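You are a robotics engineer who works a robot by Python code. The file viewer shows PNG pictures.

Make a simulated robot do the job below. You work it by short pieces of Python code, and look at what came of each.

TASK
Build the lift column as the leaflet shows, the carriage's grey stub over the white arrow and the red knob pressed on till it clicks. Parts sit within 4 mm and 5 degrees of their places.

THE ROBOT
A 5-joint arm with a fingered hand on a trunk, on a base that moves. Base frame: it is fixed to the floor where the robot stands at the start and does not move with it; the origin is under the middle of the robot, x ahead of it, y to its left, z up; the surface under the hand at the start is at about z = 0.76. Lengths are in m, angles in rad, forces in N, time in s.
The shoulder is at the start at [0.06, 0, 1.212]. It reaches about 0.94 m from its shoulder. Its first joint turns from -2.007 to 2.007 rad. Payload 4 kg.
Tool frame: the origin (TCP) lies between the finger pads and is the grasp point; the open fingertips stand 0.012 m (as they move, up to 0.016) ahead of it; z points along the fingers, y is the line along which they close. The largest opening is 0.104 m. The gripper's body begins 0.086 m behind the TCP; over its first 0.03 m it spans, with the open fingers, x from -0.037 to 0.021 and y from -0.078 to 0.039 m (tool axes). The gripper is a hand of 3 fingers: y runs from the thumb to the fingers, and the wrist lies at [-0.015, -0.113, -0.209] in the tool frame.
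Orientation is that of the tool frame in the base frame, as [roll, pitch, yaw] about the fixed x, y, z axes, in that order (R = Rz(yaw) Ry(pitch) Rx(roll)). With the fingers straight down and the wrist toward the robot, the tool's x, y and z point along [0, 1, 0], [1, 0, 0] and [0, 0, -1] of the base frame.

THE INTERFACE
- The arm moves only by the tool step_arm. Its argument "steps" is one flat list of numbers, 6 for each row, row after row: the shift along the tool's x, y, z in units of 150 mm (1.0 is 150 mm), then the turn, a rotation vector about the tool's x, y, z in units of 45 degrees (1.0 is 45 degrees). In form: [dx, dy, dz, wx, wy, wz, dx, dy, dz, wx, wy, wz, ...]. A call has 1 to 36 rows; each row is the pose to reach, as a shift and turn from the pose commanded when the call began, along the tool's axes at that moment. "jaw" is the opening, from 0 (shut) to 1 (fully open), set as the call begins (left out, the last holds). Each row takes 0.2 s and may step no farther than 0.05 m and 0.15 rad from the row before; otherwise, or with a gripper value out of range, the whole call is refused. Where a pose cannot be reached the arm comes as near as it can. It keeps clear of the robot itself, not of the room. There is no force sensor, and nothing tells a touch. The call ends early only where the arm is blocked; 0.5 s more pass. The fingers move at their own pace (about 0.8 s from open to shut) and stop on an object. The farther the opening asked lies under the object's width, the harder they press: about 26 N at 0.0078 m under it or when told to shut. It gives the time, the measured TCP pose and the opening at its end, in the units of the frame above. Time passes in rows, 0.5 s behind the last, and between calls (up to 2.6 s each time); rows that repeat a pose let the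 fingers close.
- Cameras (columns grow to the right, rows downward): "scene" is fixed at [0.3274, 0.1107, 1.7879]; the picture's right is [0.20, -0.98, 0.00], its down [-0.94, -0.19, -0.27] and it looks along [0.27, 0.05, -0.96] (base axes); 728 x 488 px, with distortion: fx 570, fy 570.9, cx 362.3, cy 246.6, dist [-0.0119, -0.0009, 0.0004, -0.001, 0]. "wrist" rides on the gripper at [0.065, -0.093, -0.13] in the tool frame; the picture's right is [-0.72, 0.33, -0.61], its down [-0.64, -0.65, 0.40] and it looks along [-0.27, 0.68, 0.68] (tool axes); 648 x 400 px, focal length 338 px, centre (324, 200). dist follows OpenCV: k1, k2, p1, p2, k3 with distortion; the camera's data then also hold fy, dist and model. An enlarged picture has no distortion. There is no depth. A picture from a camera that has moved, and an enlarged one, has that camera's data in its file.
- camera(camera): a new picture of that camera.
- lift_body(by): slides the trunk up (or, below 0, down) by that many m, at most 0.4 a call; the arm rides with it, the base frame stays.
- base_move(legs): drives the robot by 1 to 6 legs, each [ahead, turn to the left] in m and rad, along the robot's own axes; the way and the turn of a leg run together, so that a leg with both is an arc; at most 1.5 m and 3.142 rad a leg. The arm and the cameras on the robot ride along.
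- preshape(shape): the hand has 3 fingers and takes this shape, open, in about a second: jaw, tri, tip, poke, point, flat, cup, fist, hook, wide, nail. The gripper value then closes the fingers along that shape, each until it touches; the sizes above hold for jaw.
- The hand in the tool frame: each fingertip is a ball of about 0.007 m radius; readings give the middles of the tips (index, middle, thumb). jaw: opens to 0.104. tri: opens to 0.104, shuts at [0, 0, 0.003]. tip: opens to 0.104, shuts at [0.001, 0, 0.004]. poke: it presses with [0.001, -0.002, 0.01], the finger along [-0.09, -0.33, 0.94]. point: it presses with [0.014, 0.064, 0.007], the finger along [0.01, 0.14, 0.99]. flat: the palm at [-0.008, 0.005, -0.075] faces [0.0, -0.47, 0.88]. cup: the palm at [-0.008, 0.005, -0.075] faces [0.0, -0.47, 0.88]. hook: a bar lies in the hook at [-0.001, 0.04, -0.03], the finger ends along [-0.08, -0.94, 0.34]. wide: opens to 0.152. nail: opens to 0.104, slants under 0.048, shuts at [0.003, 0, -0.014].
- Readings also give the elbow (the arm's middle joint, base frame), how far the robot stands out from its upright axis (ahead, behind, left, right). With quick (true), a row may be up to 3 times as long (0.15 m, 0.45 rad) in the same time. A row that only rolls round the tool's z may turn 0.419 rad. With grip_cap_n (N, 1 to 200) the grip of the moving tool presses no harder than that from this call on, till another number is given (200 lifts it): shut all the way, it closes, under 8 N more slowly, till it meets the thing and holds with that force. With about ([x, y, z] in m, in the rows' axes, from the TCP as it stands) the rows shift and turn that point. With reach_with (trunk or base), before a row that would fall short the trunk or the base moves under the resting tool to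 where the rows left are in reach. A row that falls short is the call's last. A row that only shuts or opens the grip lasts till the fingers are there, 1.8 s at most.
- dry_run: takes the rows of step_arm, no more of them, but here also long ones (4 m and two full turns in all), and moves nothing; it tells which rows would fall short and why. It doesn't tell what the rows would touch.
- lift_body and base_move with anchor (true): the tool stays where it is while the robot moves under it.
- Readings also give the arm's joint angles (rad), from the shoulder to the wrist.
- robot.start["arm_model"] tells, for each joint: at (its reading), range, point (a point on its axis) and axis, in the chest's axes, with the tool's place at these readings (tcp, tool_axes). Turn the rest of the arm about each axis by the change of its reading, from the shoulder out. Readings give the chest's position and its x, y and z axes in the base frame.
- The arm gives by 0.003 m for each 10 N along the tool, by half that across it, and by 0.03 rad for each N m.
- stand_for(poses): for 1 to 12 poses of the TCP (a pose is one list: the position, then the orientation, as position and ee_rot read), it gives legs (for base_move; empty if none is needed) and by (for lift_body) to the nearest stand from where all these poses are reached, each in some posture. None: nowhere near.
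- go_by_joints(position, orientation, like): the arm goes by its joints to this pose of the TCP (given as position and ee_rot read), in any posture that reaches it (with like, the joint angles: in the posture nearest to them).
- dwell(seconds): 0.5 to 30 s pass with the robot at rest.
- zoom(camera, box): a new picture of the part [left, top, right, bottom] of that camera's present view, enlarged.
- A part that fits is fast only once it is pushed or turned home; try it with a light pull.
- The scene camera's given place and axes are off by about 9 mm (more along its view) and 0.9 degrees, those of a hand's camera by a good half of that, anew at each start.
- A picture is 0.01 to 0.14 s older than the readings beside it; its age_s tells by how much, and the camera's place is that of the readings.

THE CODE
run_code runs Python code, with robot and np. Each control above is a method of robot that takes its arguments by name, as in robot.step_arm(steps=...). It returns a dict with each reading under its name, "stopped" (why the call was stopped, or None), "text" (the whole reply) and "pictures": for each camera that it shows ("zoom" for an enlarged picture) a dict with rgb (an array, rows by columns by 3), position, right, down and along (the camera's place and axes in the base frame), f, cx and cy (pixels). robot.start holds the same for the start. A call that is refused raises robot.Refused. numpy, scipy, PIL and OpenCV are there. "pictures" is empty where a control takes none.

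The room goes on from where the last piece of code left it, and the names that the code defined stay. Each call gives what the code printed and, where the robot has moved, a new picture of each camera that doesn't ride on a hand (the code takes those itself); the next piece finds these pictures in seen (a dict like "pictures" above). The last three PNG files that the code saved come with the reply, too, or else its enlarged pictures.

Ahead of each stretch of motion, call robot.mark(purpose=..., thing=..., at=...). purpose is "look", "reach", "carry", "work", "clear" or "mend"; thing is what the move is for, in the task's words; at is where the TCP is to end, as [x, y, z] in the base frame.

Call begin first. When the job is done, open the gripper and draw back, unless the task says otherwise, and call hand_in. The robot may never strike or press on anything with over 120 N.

Request:
begin()

```text
The code runs in /workdir/runs/start0.
clock: 0.0
position: [0.4611, 0.304, 1.0197]
ee_rot: [-3.141, -0.007, 2.178]
width: 0.1033
shape: jaw
fingertips: [[0.0058, 0.0575, 0.0027], [-0.0108, 0.0591, 0.0041], [-0.0004, -0.0585, 0.002]]
joint angles: [-0.616, 0.41, 0.0, 2.168, 0.0, -0.082, 0.014]
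elbow: [0.1961, 0.0967, 1.5061]
trunk travel left (down, up): [-0.725, 0.265]
robot x, y, heading: [-0.0014, -0.0007, -0.001]
stands out: [0.536, 0.286, 0.353, 0.326]
chest position: [0.0, 0.0007, 1.212]
chest axes: [[1.0, 0.0, 0.0], [0.0, 1.0, -0.0002], [0.0, 0.0002, 1.0]]
at 0 s; pictures: scene
```

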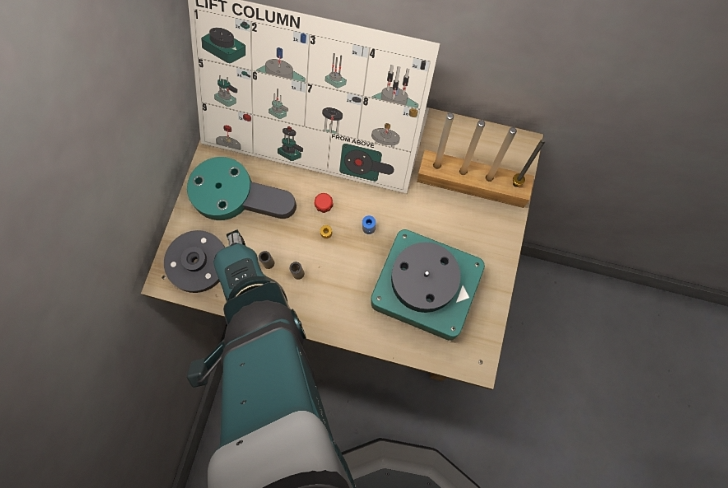

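```python
from PIL import Image
import cv2
print(robot.start.keys())
print(robot.start['arm_model'])
def sv(p,name):
    Image.fromarray(p['rgb']).save(name)
z=robot.zoom(camera='scene',box=[180,0,450,200])
p=z['pictures']['zoom']; print(p['rgb'].shape, {k:v for k,v in p.items() if k!='rgb'})
sv(p,'z1.png')
print(z['text'])
```

```text
dict_keys(['stopped', 'text', 'clock', 'position', 'ee_rot', 'width', 'shape', 'fingertips', 'joint angles', 'elbow', 'trunk travel left (down, up)', 'robot x, y, heading', 'stands out', 'chest position', 'chest axes', 'pictures', 'arm_model'])
{'at': [-0.61662, 0.4098, 0.0, 2.1684, 0.0, -0.08221, 0.01361], 'range': [[-1.95477, 1.95477], [-0.31416, 2.70526], [0.0, 0.0], [0.03491, 2.56563], [0.0, 0.0], [-2.00713, 2.00713], [-3.00197, 3.00197]], 'point': [[0.06, -0.0002, -0.0999], [0.06, -0.0002, 0.0001], [0.0931, 0.0233, 0.0935], [0.1982, 0.0978, 0.2965], [0.2735, 0.1511, 0.2205], [0.3785, 0.2256, 0.0166], [0.4129, 0.25, -0.0393]], 'axis': [[0.0, 0.0002, -1.0], [-0.5783, 0.8158, 0.0001], [0.0, 0.0, 0.0], [-0.5783, 0.8158, 0.0001], [0.0, 0.0, 0.0], [-0.5783, 0.8158, 0.0001], [0.4909, 0.3481, -0.7986]], 'slides': [False, False, False, False, False, False, False], 'tcp': [0.4622, 0.3041, -0.1925], 'tool_axes': [[-0.5694, 0.822, 0.0083], [0.822, 0.5694, -0.0001], [-0.0048, 0.0068, -1.0]]}
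(485, 728, 3) {'position': array([0.3274, 0.1107, 1.7879]), 'right': array([ 0.1987, -0.9801,  0.    ]), 'down': array([-0.9427, -0.1911, -0.2735]), 'along': array([ 0.2681,  0.0544, -0.9619]), 'f': 1379.3, 'cx': 478.3, 'cy': 597.9, 'age_s': 0.103}
2.42 times; it has an f, cx and cy of its own
at 0 s; pictures: z1.png
```

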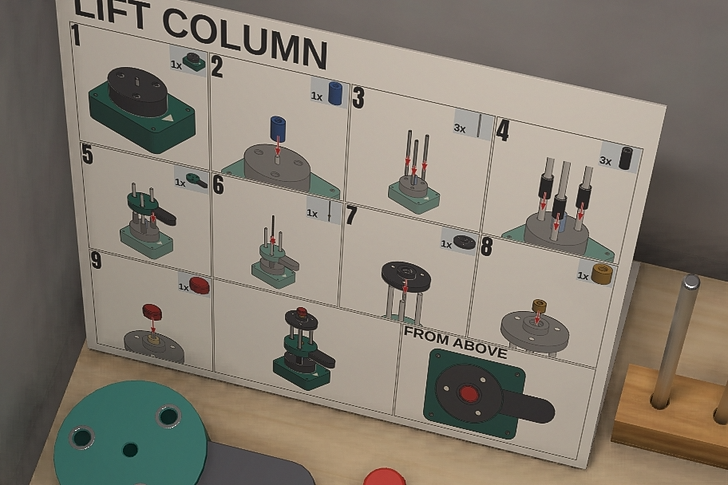

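```python
def zm(box,name=None,cam='scene'):
    z=robot.zoom(camera=cam,box=box); p=z['pictures']['zoom']
    if name: sv(p,name)
    return p
a=zm([190,5,315,90],'z1.png');b=zm([300,25,425,110],'z2.png');c=zm([195,55,320,140],'z3.png')
```

```text
at 0 s; pictures: z1.png, z2.png, z3.png
```

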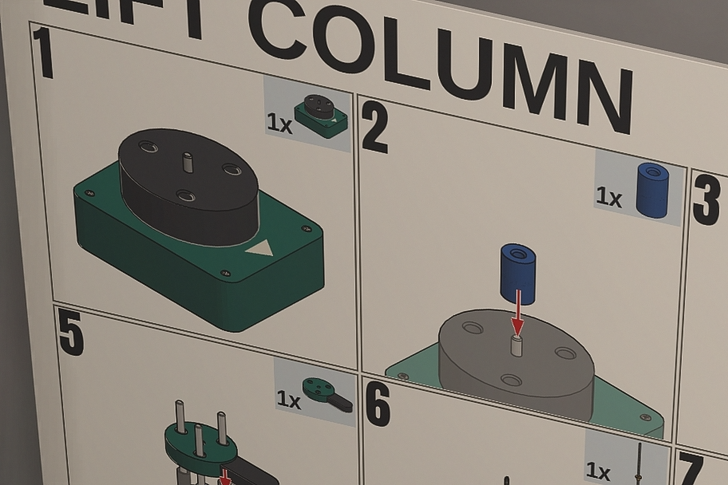

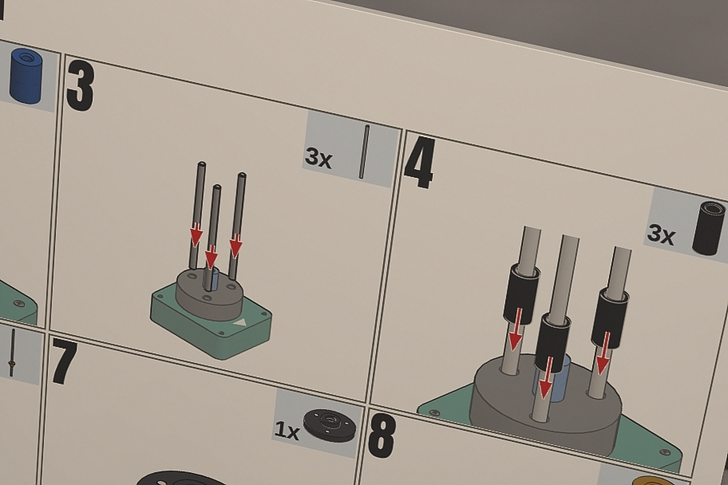

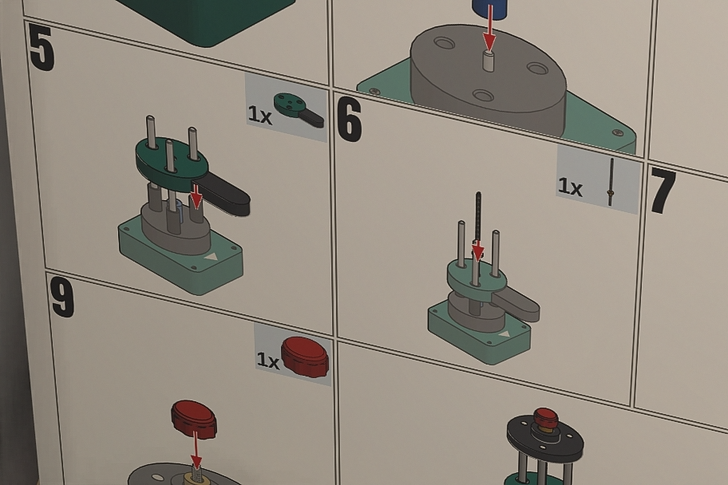

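```python
a=zm([305,80,430,165],'z1.png');b=zm([195,100,320,185],'z2.png');c=zm([305,115,425,195],'z3.png')
```

```text
at 0 s; pictures: z1.png, z2.png, z3.png
```

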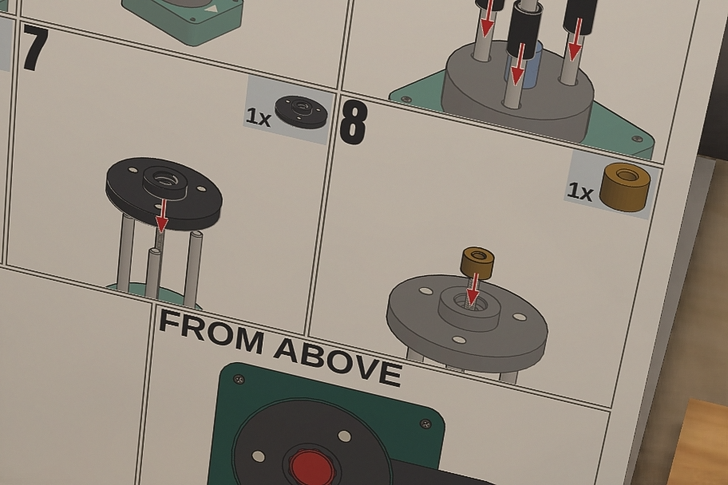

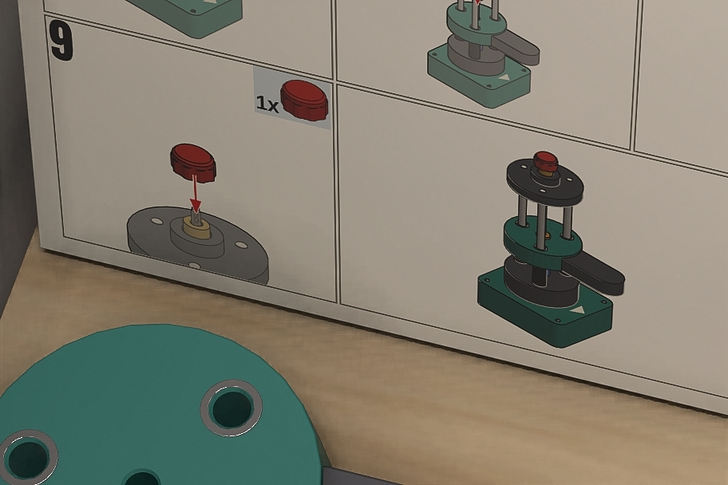

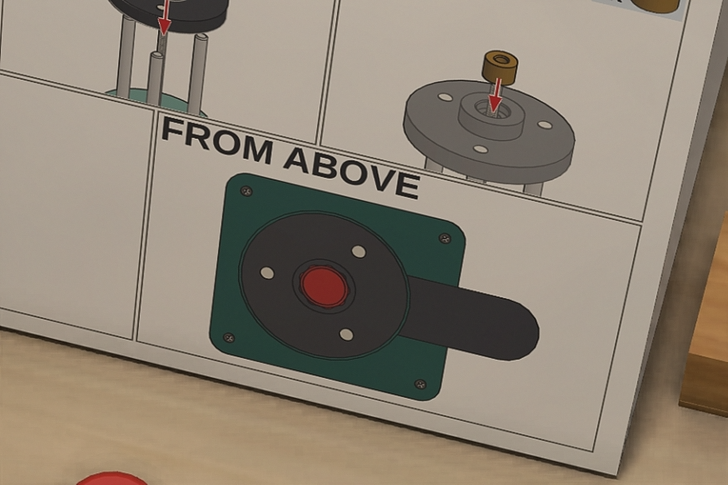

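```python
a=zm([150,145,330,305],'z1.png');b=zm([345,215,505,345],'z2.png');c=zm([405,100,565,210],'z3.png')
```

```text
at 0 s; pictures: z1.png, z2.png, z3.png
```

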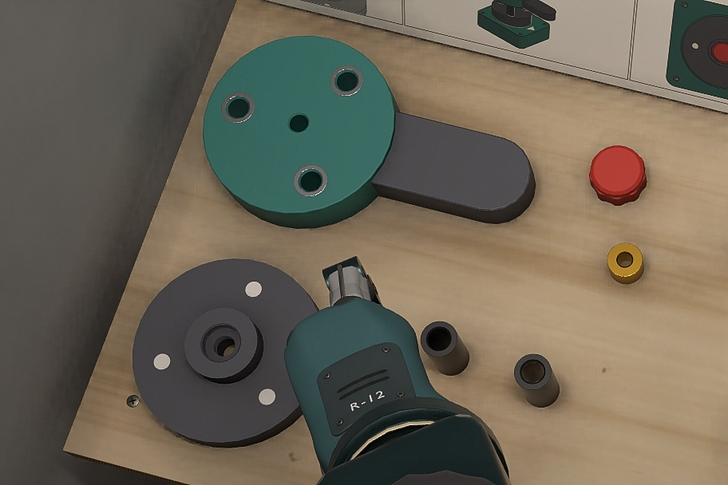

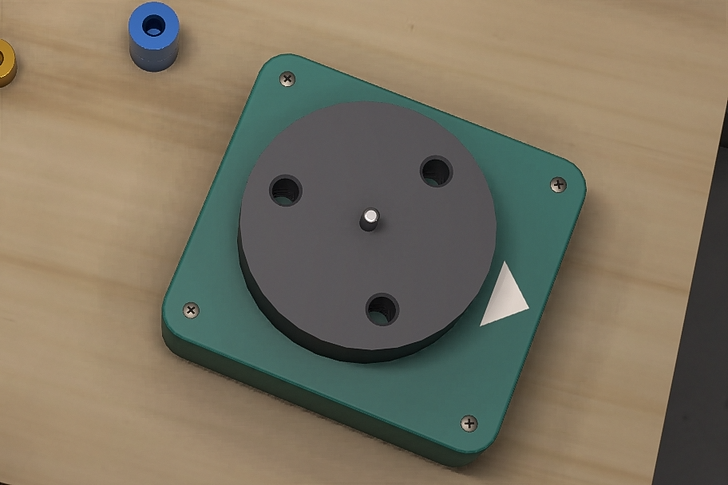

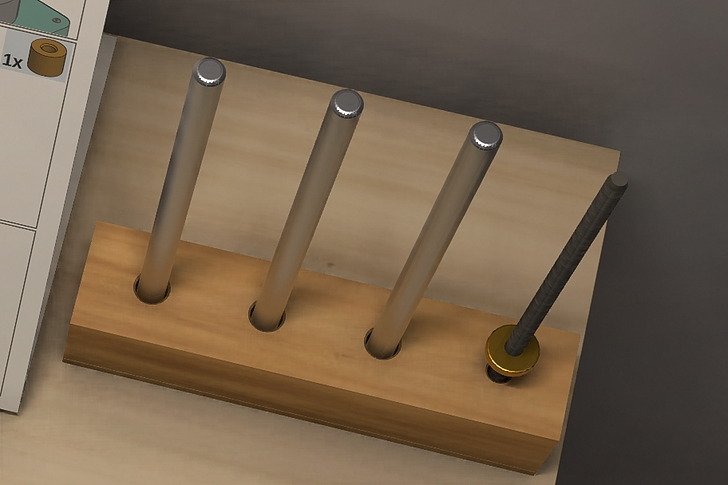

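```python
from scipy.spatial.transform import Rotation as Rot
r=robot.camera(camera='wrist'); print(r['text'])
p=r['pictures']['wrist']; print({k:v for k,v in p.items() if k!='rgb'}); 
W0=p; r0=r
Image.fromarray(p['rgb']).resize((1296,800),Image.LANCZOS).save('w.png')
for k in ['position','ee_rot','joint angles','robot x, y, heading','fingertips']: print(k, r[k], robot.start[k])
print({k:v for k,v in robot.start['pictures']['scene'].items() if k!='rgb'})
def ray(p,u,v):
    d=np.array(p['along'])+np.array(p['right'])*(u-p['cx'])/p['f']+np.array(p['down'])*(v-p['cy'])/p['f']
    return np.array(p['position']),d/np.linalg.norm(d)
def hit(p,u,v,z):
    o,d=ray(p,u,v); return o+d*(z-o[2])/d[2]
def proj(p,X):
    X=np.atleast_2d(X)-np.array(p['position']); zc=X@np.array(p['along'])
    return np.stack([p['cx']+p['f']*(X@np.array(p['right']))/zc,p['cy']+p['f']*(X@np.array(p['down']))/zc],1)
print('carr',hit(a,299,123,0.79),hit(a,520,180,0.79),'top',hit(a,224,345,0.785),'knob',hit(a,617,172,0.78),'bush',hit(a,625,260,0.775))
print('sleeves',hit(a,438,338,0.80),hit(a,532,371,0.80))
print('base',hit(b,370,222,0.84),'blue',hit(b,154,25,0.79))
print('rods',[hit(c,*q,0.79) for q in [(153,289),(267,316),(382,343),(499,370)]])
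S=robot.start['pictures']['scene']
print('table',[hit(S,*q,0.76) for q in [(141,293),(494,388),(543,135),(200,143)]])
```

```text
taken
{'position': array([0.3493, 0.3026, 1.15  ]), 'right': array([ 0.6817, -0.4078,  0.6074]), 'down': array([-0.1723, -0.8964, -0.4084]), 'along': array([ 0.711 ,  0.1738, -0.6814]), 'f': 337.9, 'cx': 324.0, 'cy': 200.0, 'age_s': 0.049}
Traceback (most recent call last):
  File "code5", line 7, in <module>
    for k in ['position','ee_rot','joint angles','robot x, y, heading','fingertips']: print(k, r[k], robot.start[k])
                                                                                               ~^^^
KeyError: 'position'
at 0 s; pictures: w.png
```

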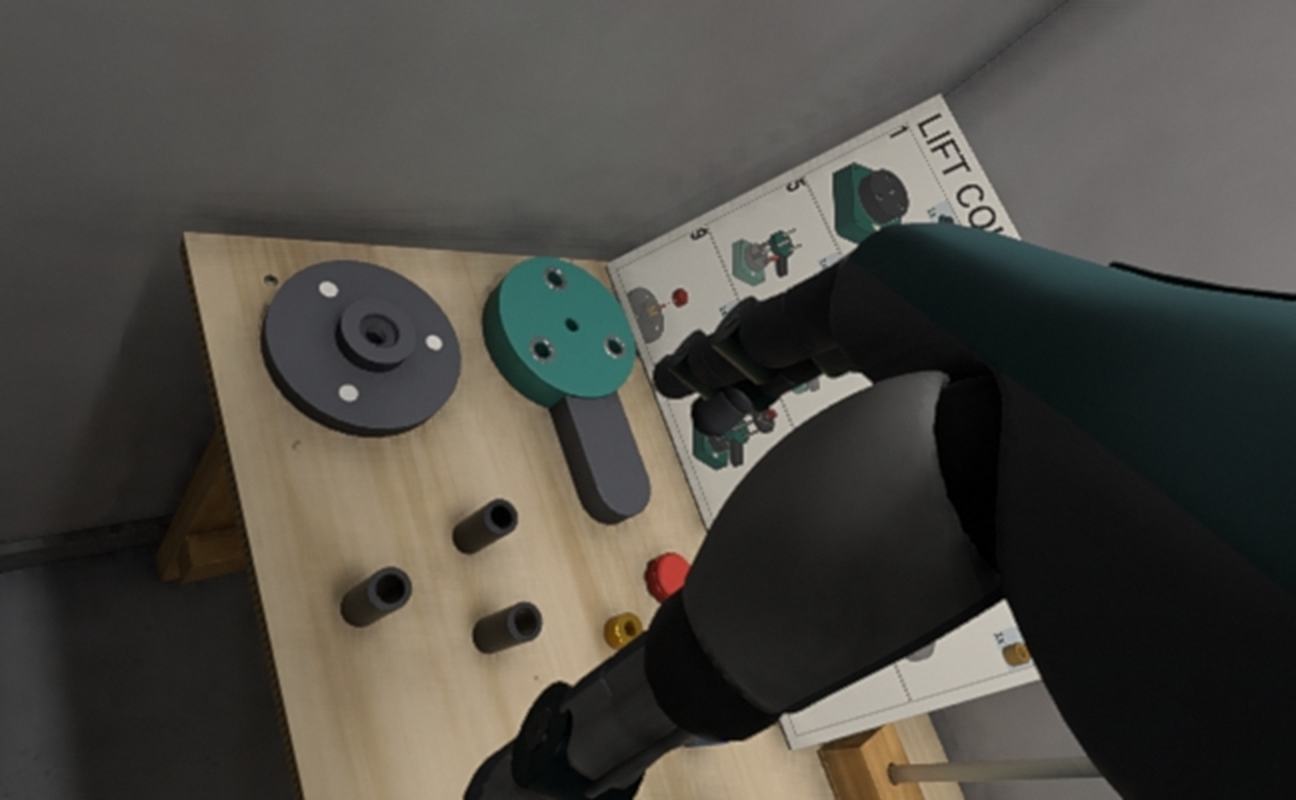

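```python
np.set_printoptions(precision=4,suppress=True,linewidth=160)
print(r.keys())
for k in ['position','ee_rot','joint angles','robot x, y, heading','fingertips']: print(k, robot.start[k])
print({k:v for k,v in robot.start['pictures']['scene'].items() if k!='rgb'})
def ray(p,u,v):
    d=np.array(p['along'])+np.array(p['right'])*(u-p['cx'])/p['f']+np.array(p['down'])*(v-p['cy'])/p['f']
    return np.array(p['position']),d/np.linalg.norm(d)
def hit(p,u,v,z):
    o,d=ray(p,u,v); return o+d*(z-o[2])/d[2]
def proj(p,X):
    X=np.atleast_2d(X)-np.array(p['position']); zc=X@np.array(p['along'])
    return np.stack([p['cx']+p['f']*(X@np.array(p['right']))/zc,p['cy']+p['f']*(X@np.array(p['down']))/zc],1)
print('carr',hit(a,299,123,0.79),hit(a,520,180,0.79),'top',hit(a,224,345,0.785),'knob',hit(a,617,172,0.78),'bush',hit(a,625,260,0.775))
print('sleeves',hit(a,438,338,0.80),hit(a,532,371,0.80))
print('base',hit(b,370,222,0.84),'blue',hit(b,154,25,0.79))
print('rods',[hit(c,*q,0.79) for q in [(153,289),(267,316),(382,343),(499,370)]])
S=robot.start['pictures']['scene']
print('table',[hit(S,*q,0.76) for q in [(141,293),(494,388),(543,135),(200,143)]])
print([m for m in dir(robot) if not m.startswith('_')])
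wa=zm([120,115,240,225],'z1.png','wrist'); wb=zm([230,115,350,270],'z2.png','wrist'); wc=zm([160,235,350,340],'z3.png','wrist')
```

```text
dict_keys(['stopped', 'text', 'taken', 'pictures'])
position [0.4611, 0.304, 1.0197]
ee_rot [-3.141, -0.007, 2.178]
joint angles [-0.616, 0.41, 0.0, 2.168, 0.0, -0.082, 0.014]
robot x, y, heading [-0.0014, -0.0007, -0.001]
fingertips [[0.0058, 0.0575, 0.0027], [-0.0108, 0.0591, 0.0041], [-0.0004, -0.0585, 0.002]]
{'position': array([0.3274, 0.1107, 1.7879]), 'right': array([ 0.1987, -0.9801,  0.    ]), 'down': array([-0.9427, -0.1911, -0.2735]), 'along': array([ 0.2681,  0.0544, -0.9619]), 'f': 570.0, 'cx': 362.3, 'cy': 246.6, 'fy': 570.9, 'dist': array([-0.0119, -0.0009,  0.0004, -0.001 ,  0.    ]), 'model': 'radial', 'age_s': 0.103}
carr [0.6687 0.4553 0.79  ] [0.6594 0.3126 0.79  ] top [0.5236 0.4631 0.785 ] knob [0.6798 0.257  0.78  ] bush [0.6265 0.2404 0.775 ]
sleeves [0.55   0.3351 0.8   ] [0.5415 0.276  0.8   ]
base [0.5651 0.0467 0.84  ] blue [0.6547 0.1646 0.79  ]
rods [array([0.7908, 0.0592, 0.79  ]), array([0.7881, 0.0091, 0.79  ]), array([ 0.7855, -0.041 ,  0.79  ]), array([ 0.7831, -0.0917,  0.79  ])]
table [array([0.4467, 0.5487, 0.76  ]), array([ 0.4074, -0.1084,  0.76  ]), array([ 0.9109, -0.137 ,  0.76  ]), array([0.7588, 0.5256, 0.76  ])]
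['Refused', 'start']
at 0 s; pictures: z1.png, z2.png, z3.png
```

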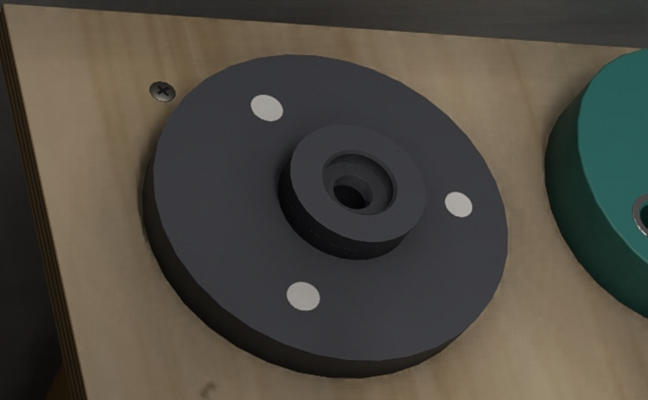

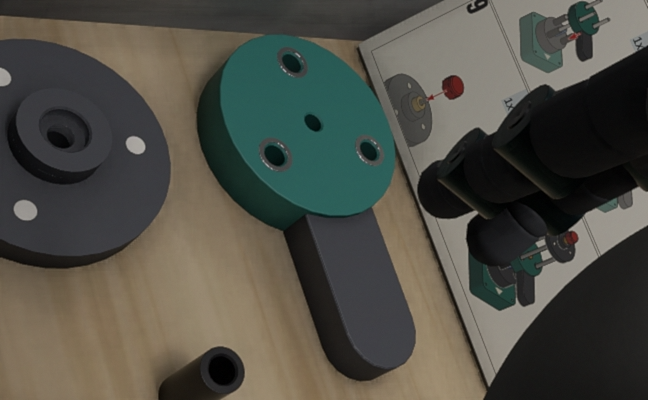

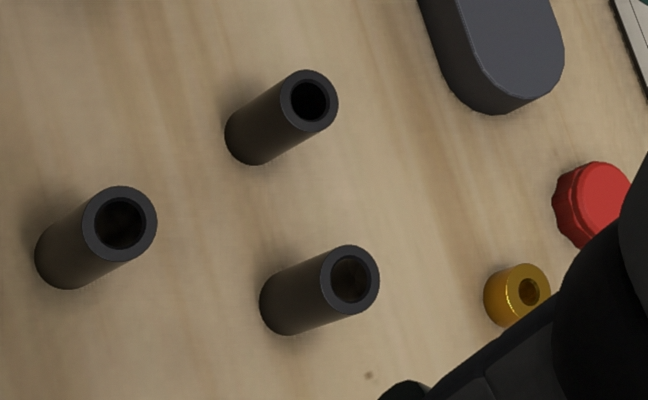

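```python
import pickle, os
def zc(u,v,cam='scene',k=6.0,name=None):
    W,H=(728,488) if cam=='scene' else (648,400)
    w,h=W/k,H/k
    l=min(max(u-w/2,0),W-w); t=min(max(v-h/2,0),H-h)
    return zm([float(l),float(t),float(l+w),float(t+h)],name,cam)
Z={}
Z['base']=zc(427,275); Z['small']=zc(345,217); Z['sleeve']=zc(282,265)
Z['carr']=zc(222,188); Z['stub']=zc(270,200); Z['top']=zc(195,260)
Z['rack1']=zc(470,150);Z['rack2']=zc(505,160); Z['base2']=zc(440,305); Z['base3']=zc(410,260)
def up(p,name,s=2):
    im=Image.fromarray(p['rgb']); im.resize((im.width*s,im.height*s),Image.BICUBIC).save(name)
up(Z['base'],'z1.png');up(Z['small'],'z2.png');up(Z['sleeve'],'z3.png')
print({k:v for k,v in Z['base'].items() if k!='rgb'})
```

```text
{'position': array([0.3274, 0.1107, 1.7879]), 'right': array([ 0.1987, -0.9801,  0.    ]), 'down': array([-0.9427, -0.1911, -0.2735]), 'along': array([ 0.2681,  0.0544, -0.9619]), 'f': 3402.7, 'cx': -23.1, 'cy': 73.2, 'age_s': 0.103}
at 0 s; pictures: z1.png, z2.png, z3.png
```

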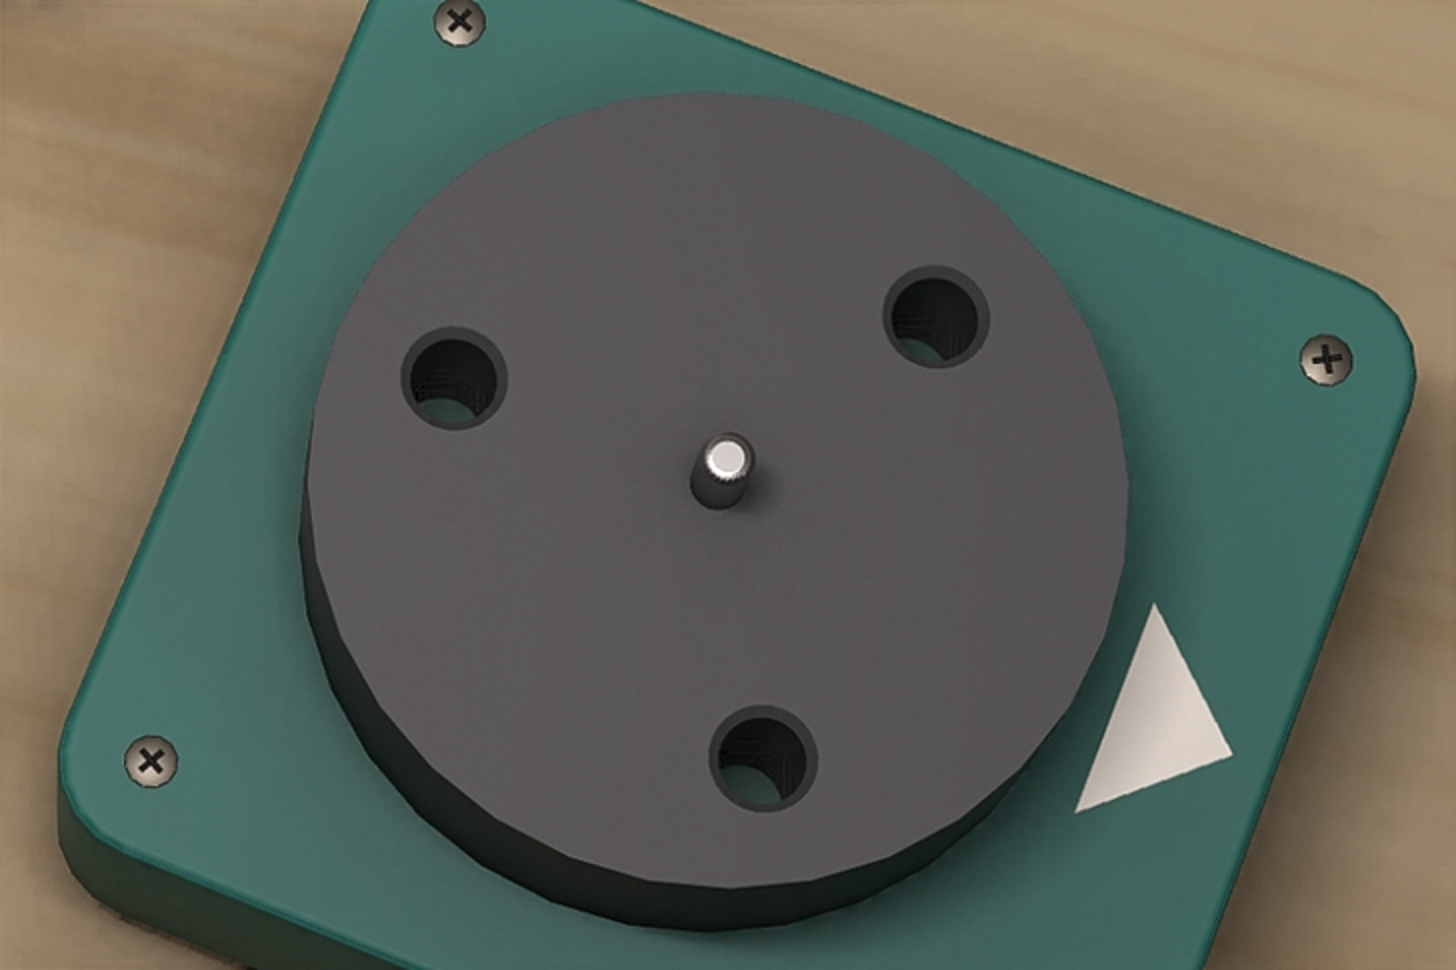

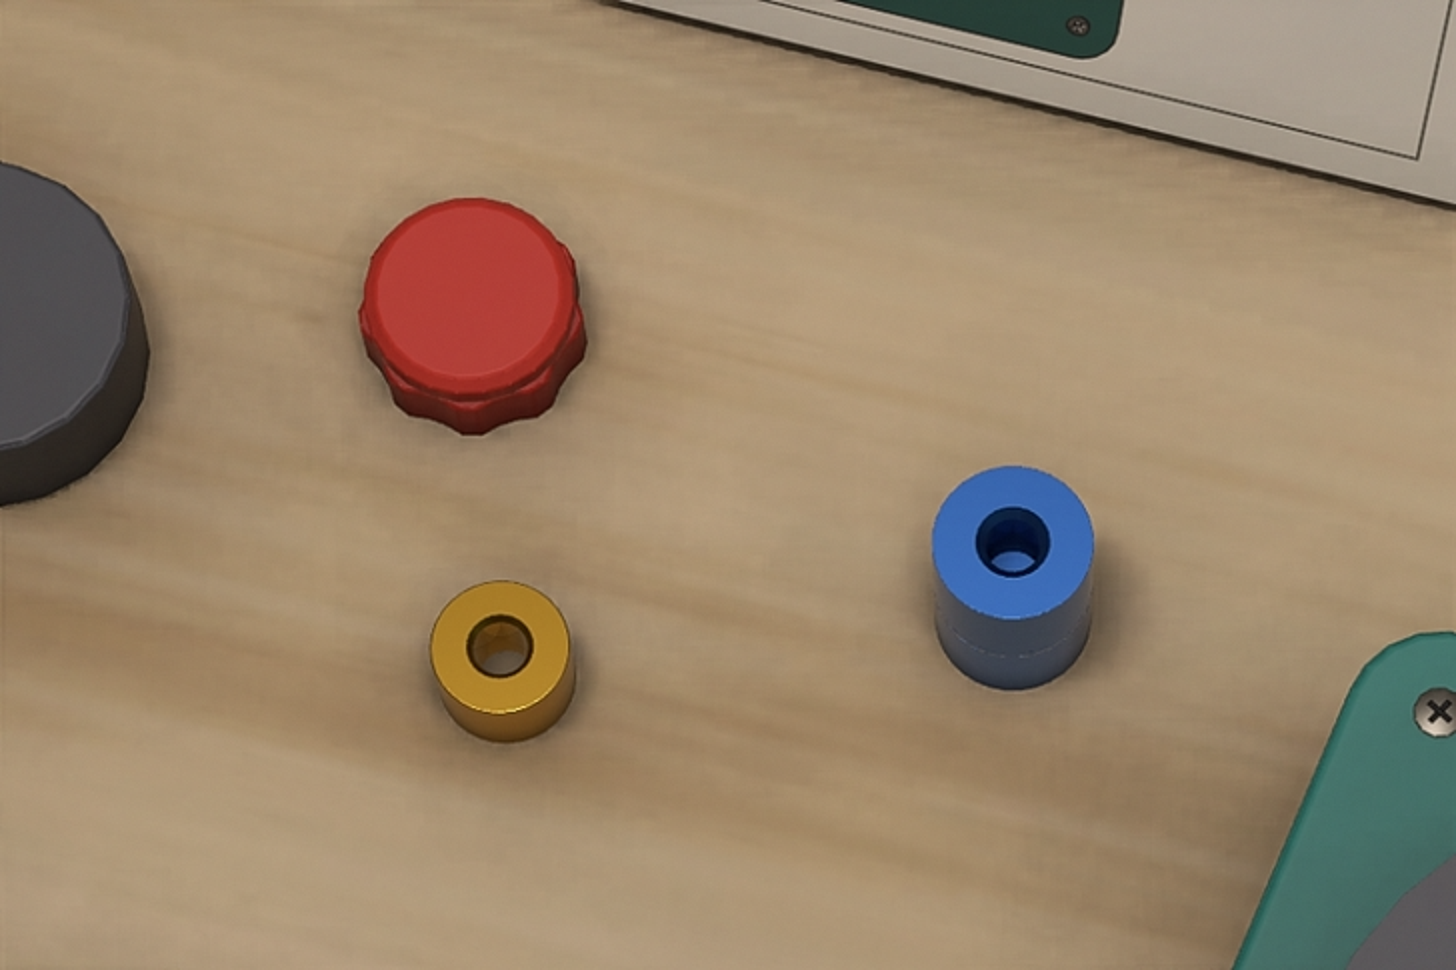

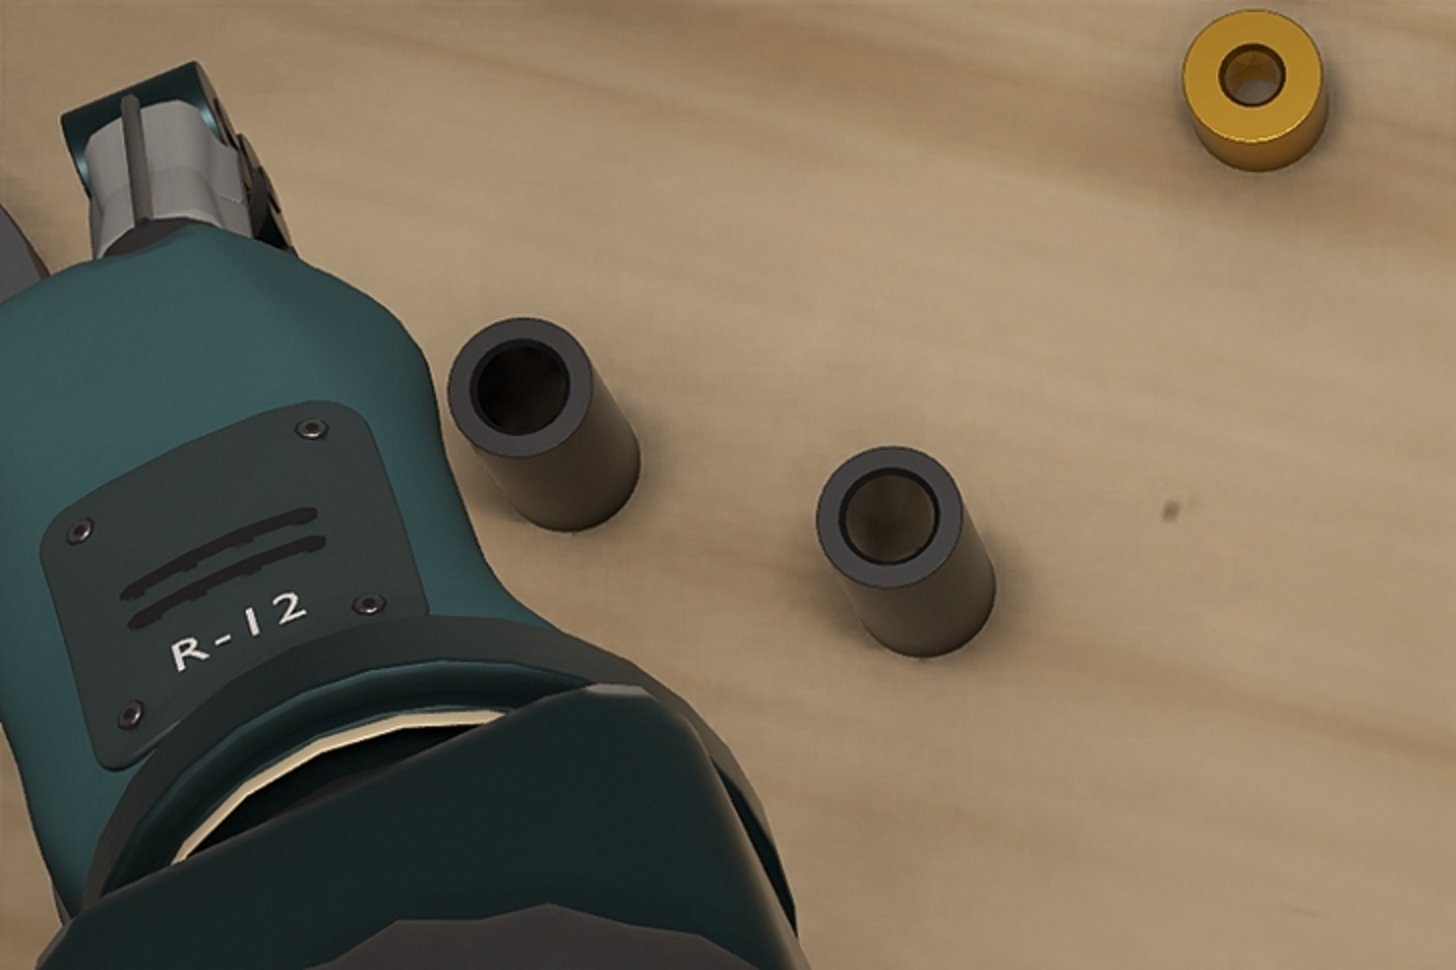

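```python
ZW={}
ZW['top']=zc(178,170,'wrist',4.0); ZW['carr']=zc(285,170,'wrist',5.0); ZW['sl']=zc(235,285,'wrist',4.0); ZW['kn']=zc(310,300,'wrist',6.0); ZW['rack']=zc(460,370,'wrist',4.0)
up(Z['carr'],'z1.png');up(Z['top'],'z2.png');up(Z['rack2'],'z3.png')
```

```text
at 0 s; pictures: z1.png, z2.png, z3.png
```

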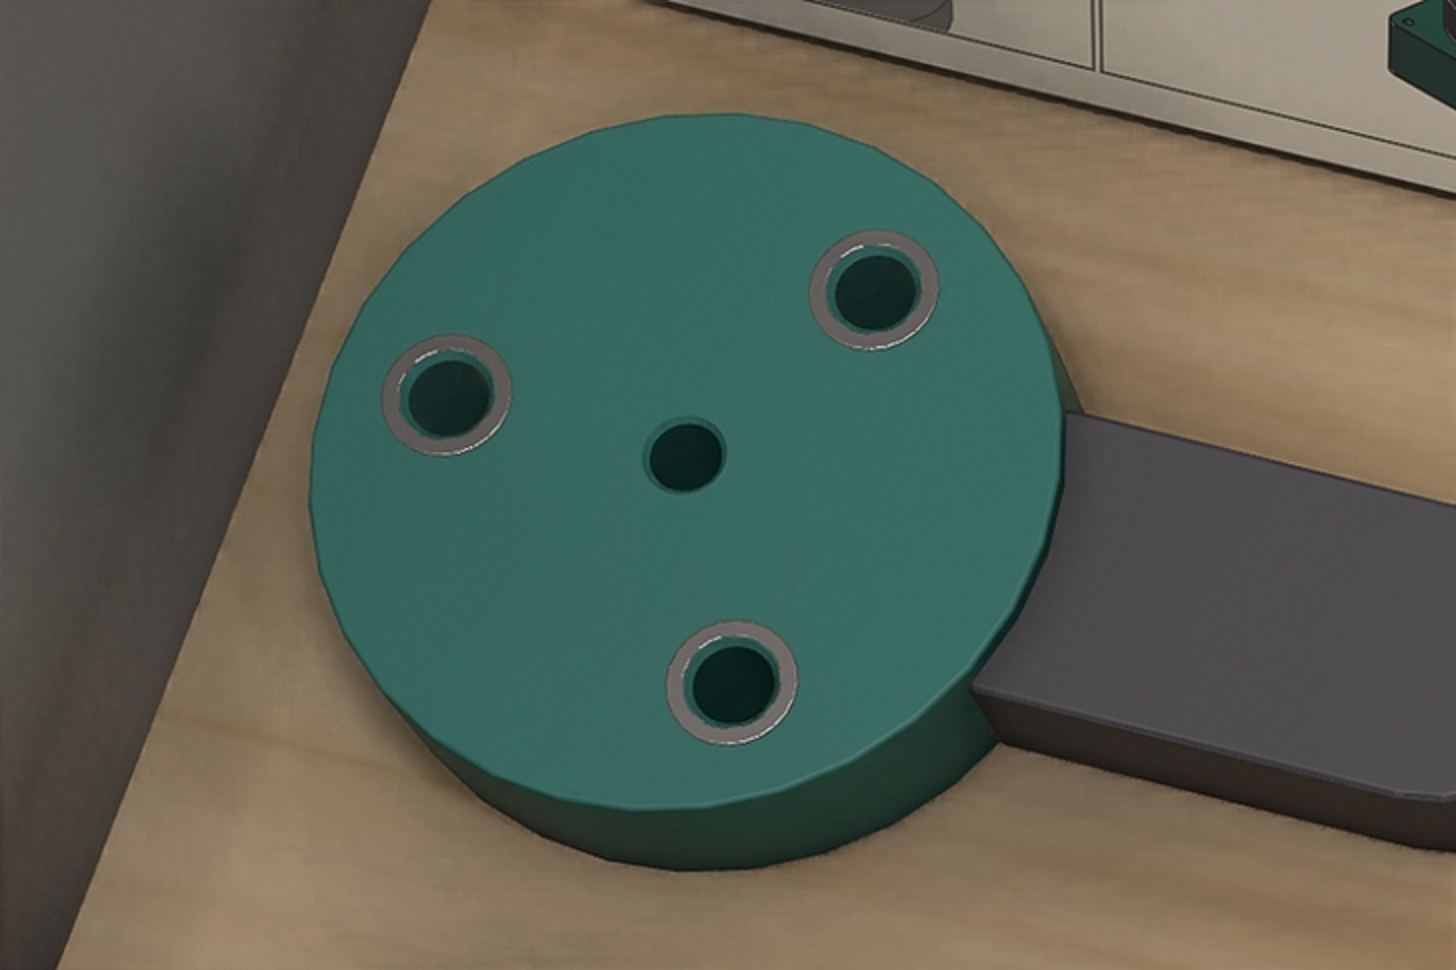

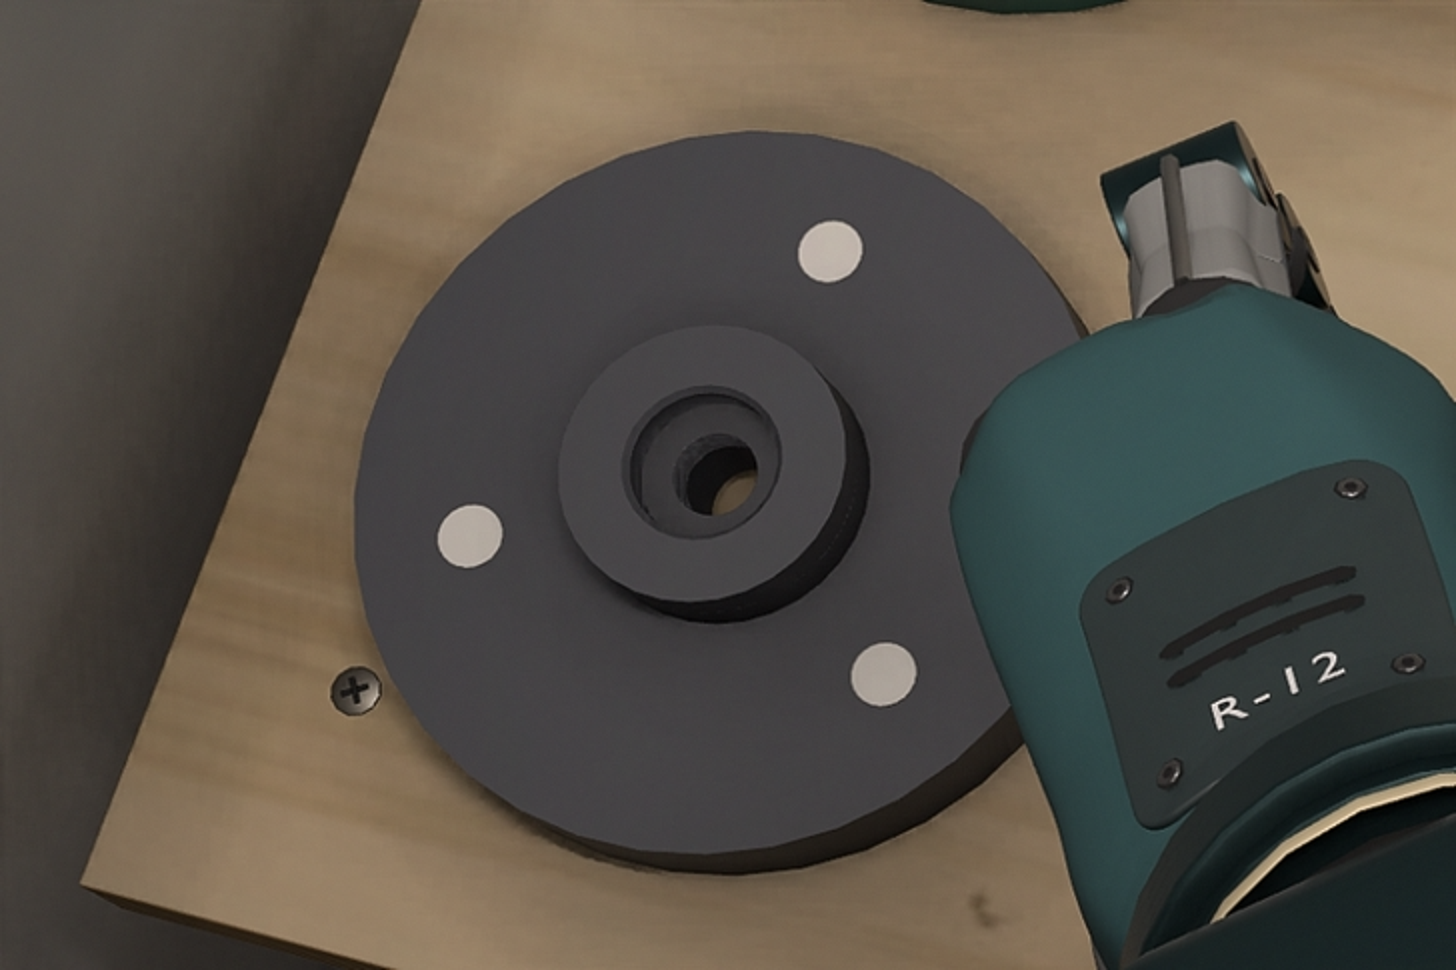

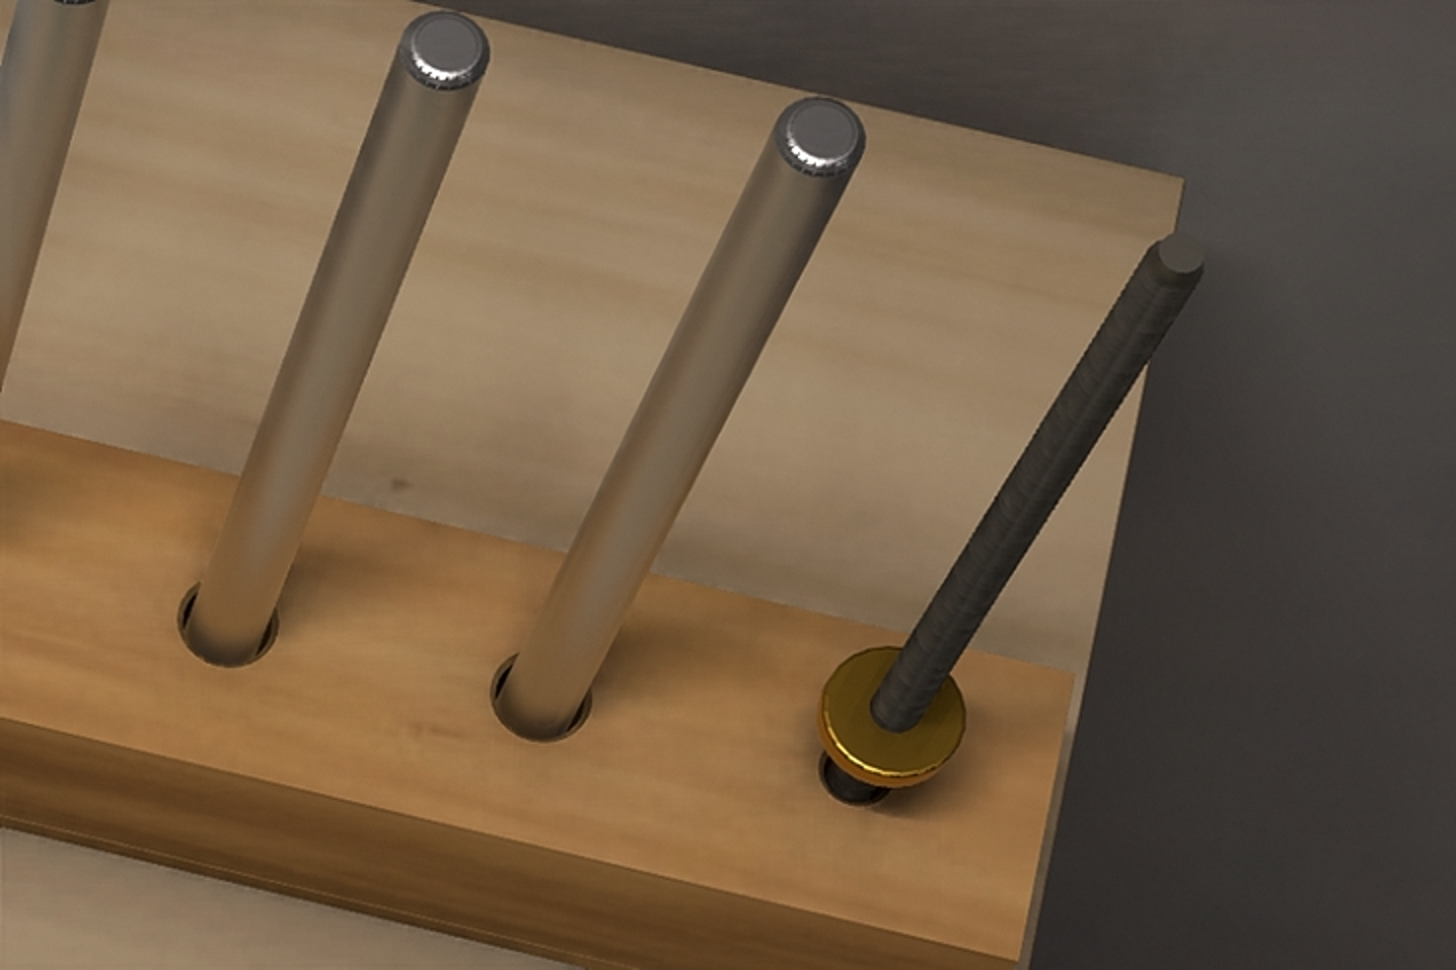

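```python
up(ZW['top'],'z1.png');up(ZW['carr'],'z2.png');up(ZW['sl'],'z3.png')
```

```text
at 0 s; pictures: z1.png, z2.png, z3.png
```

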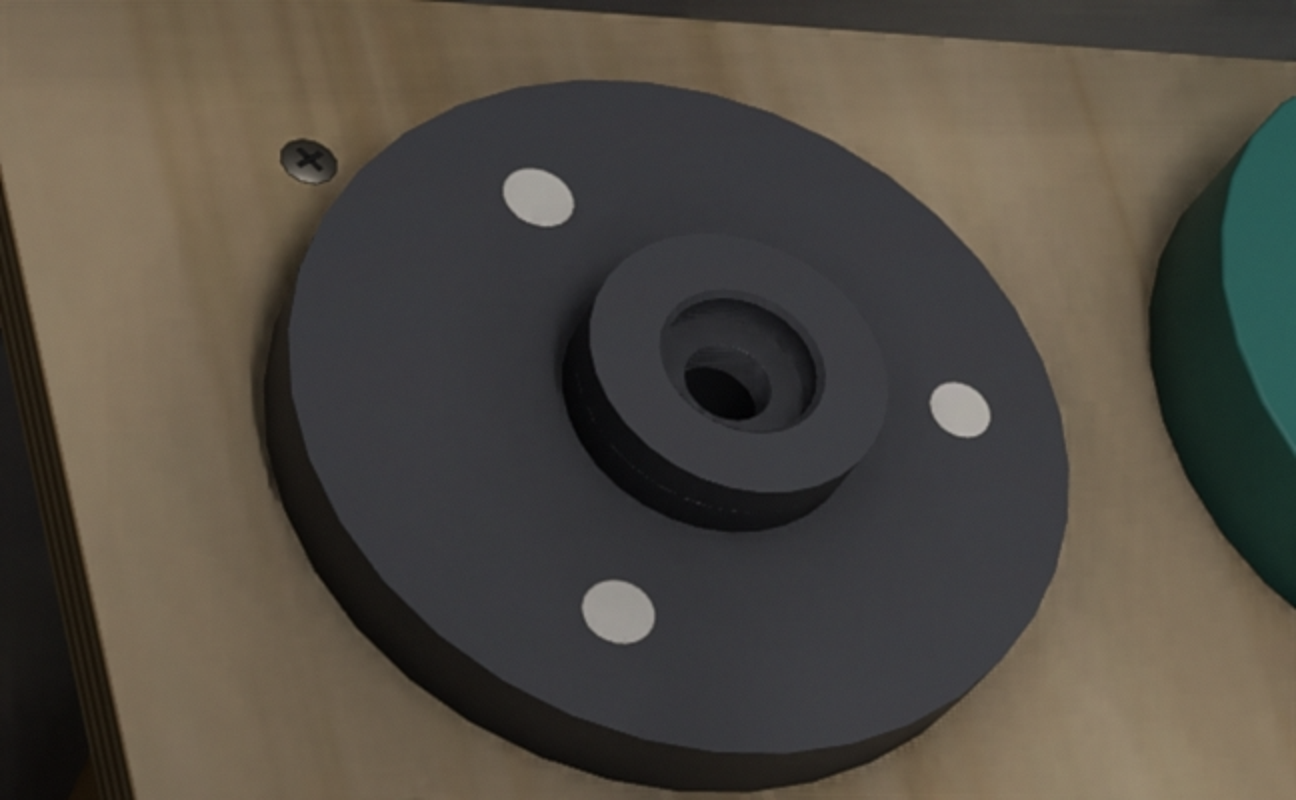

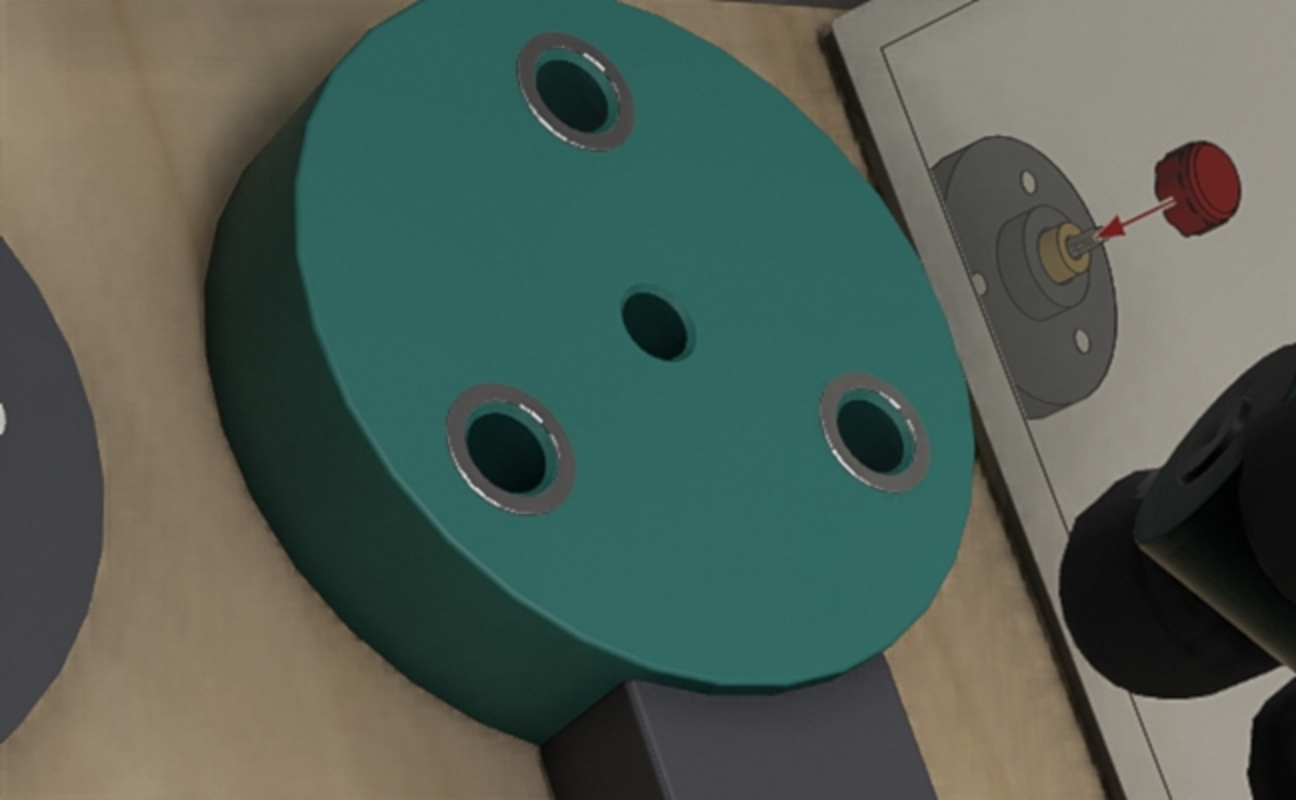

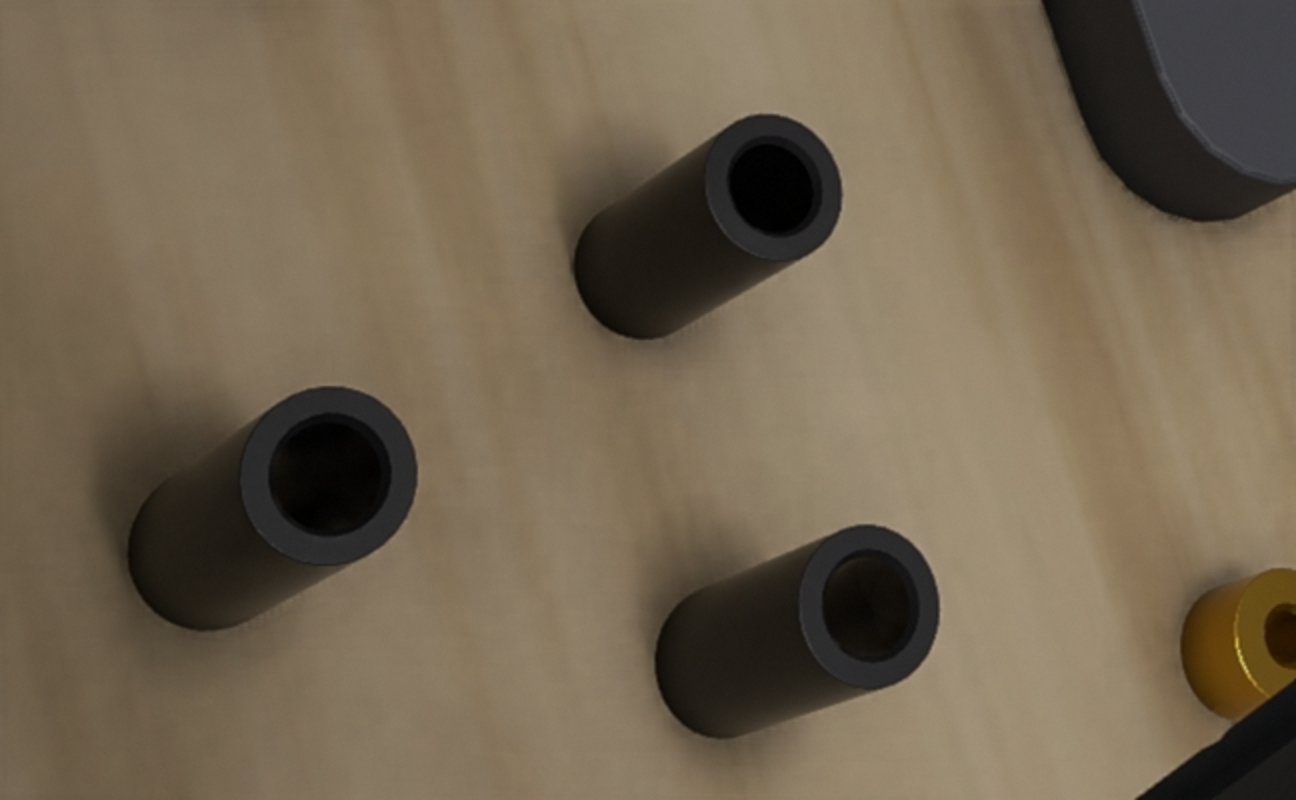

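```python
up(ZW['kn'],'z1.png');up(Z['rack1'],'z2.png');up(Z['stub'],'z3.png')
```

```text
at 0 s; pictures: z1.png, z2.png, z3.png
```

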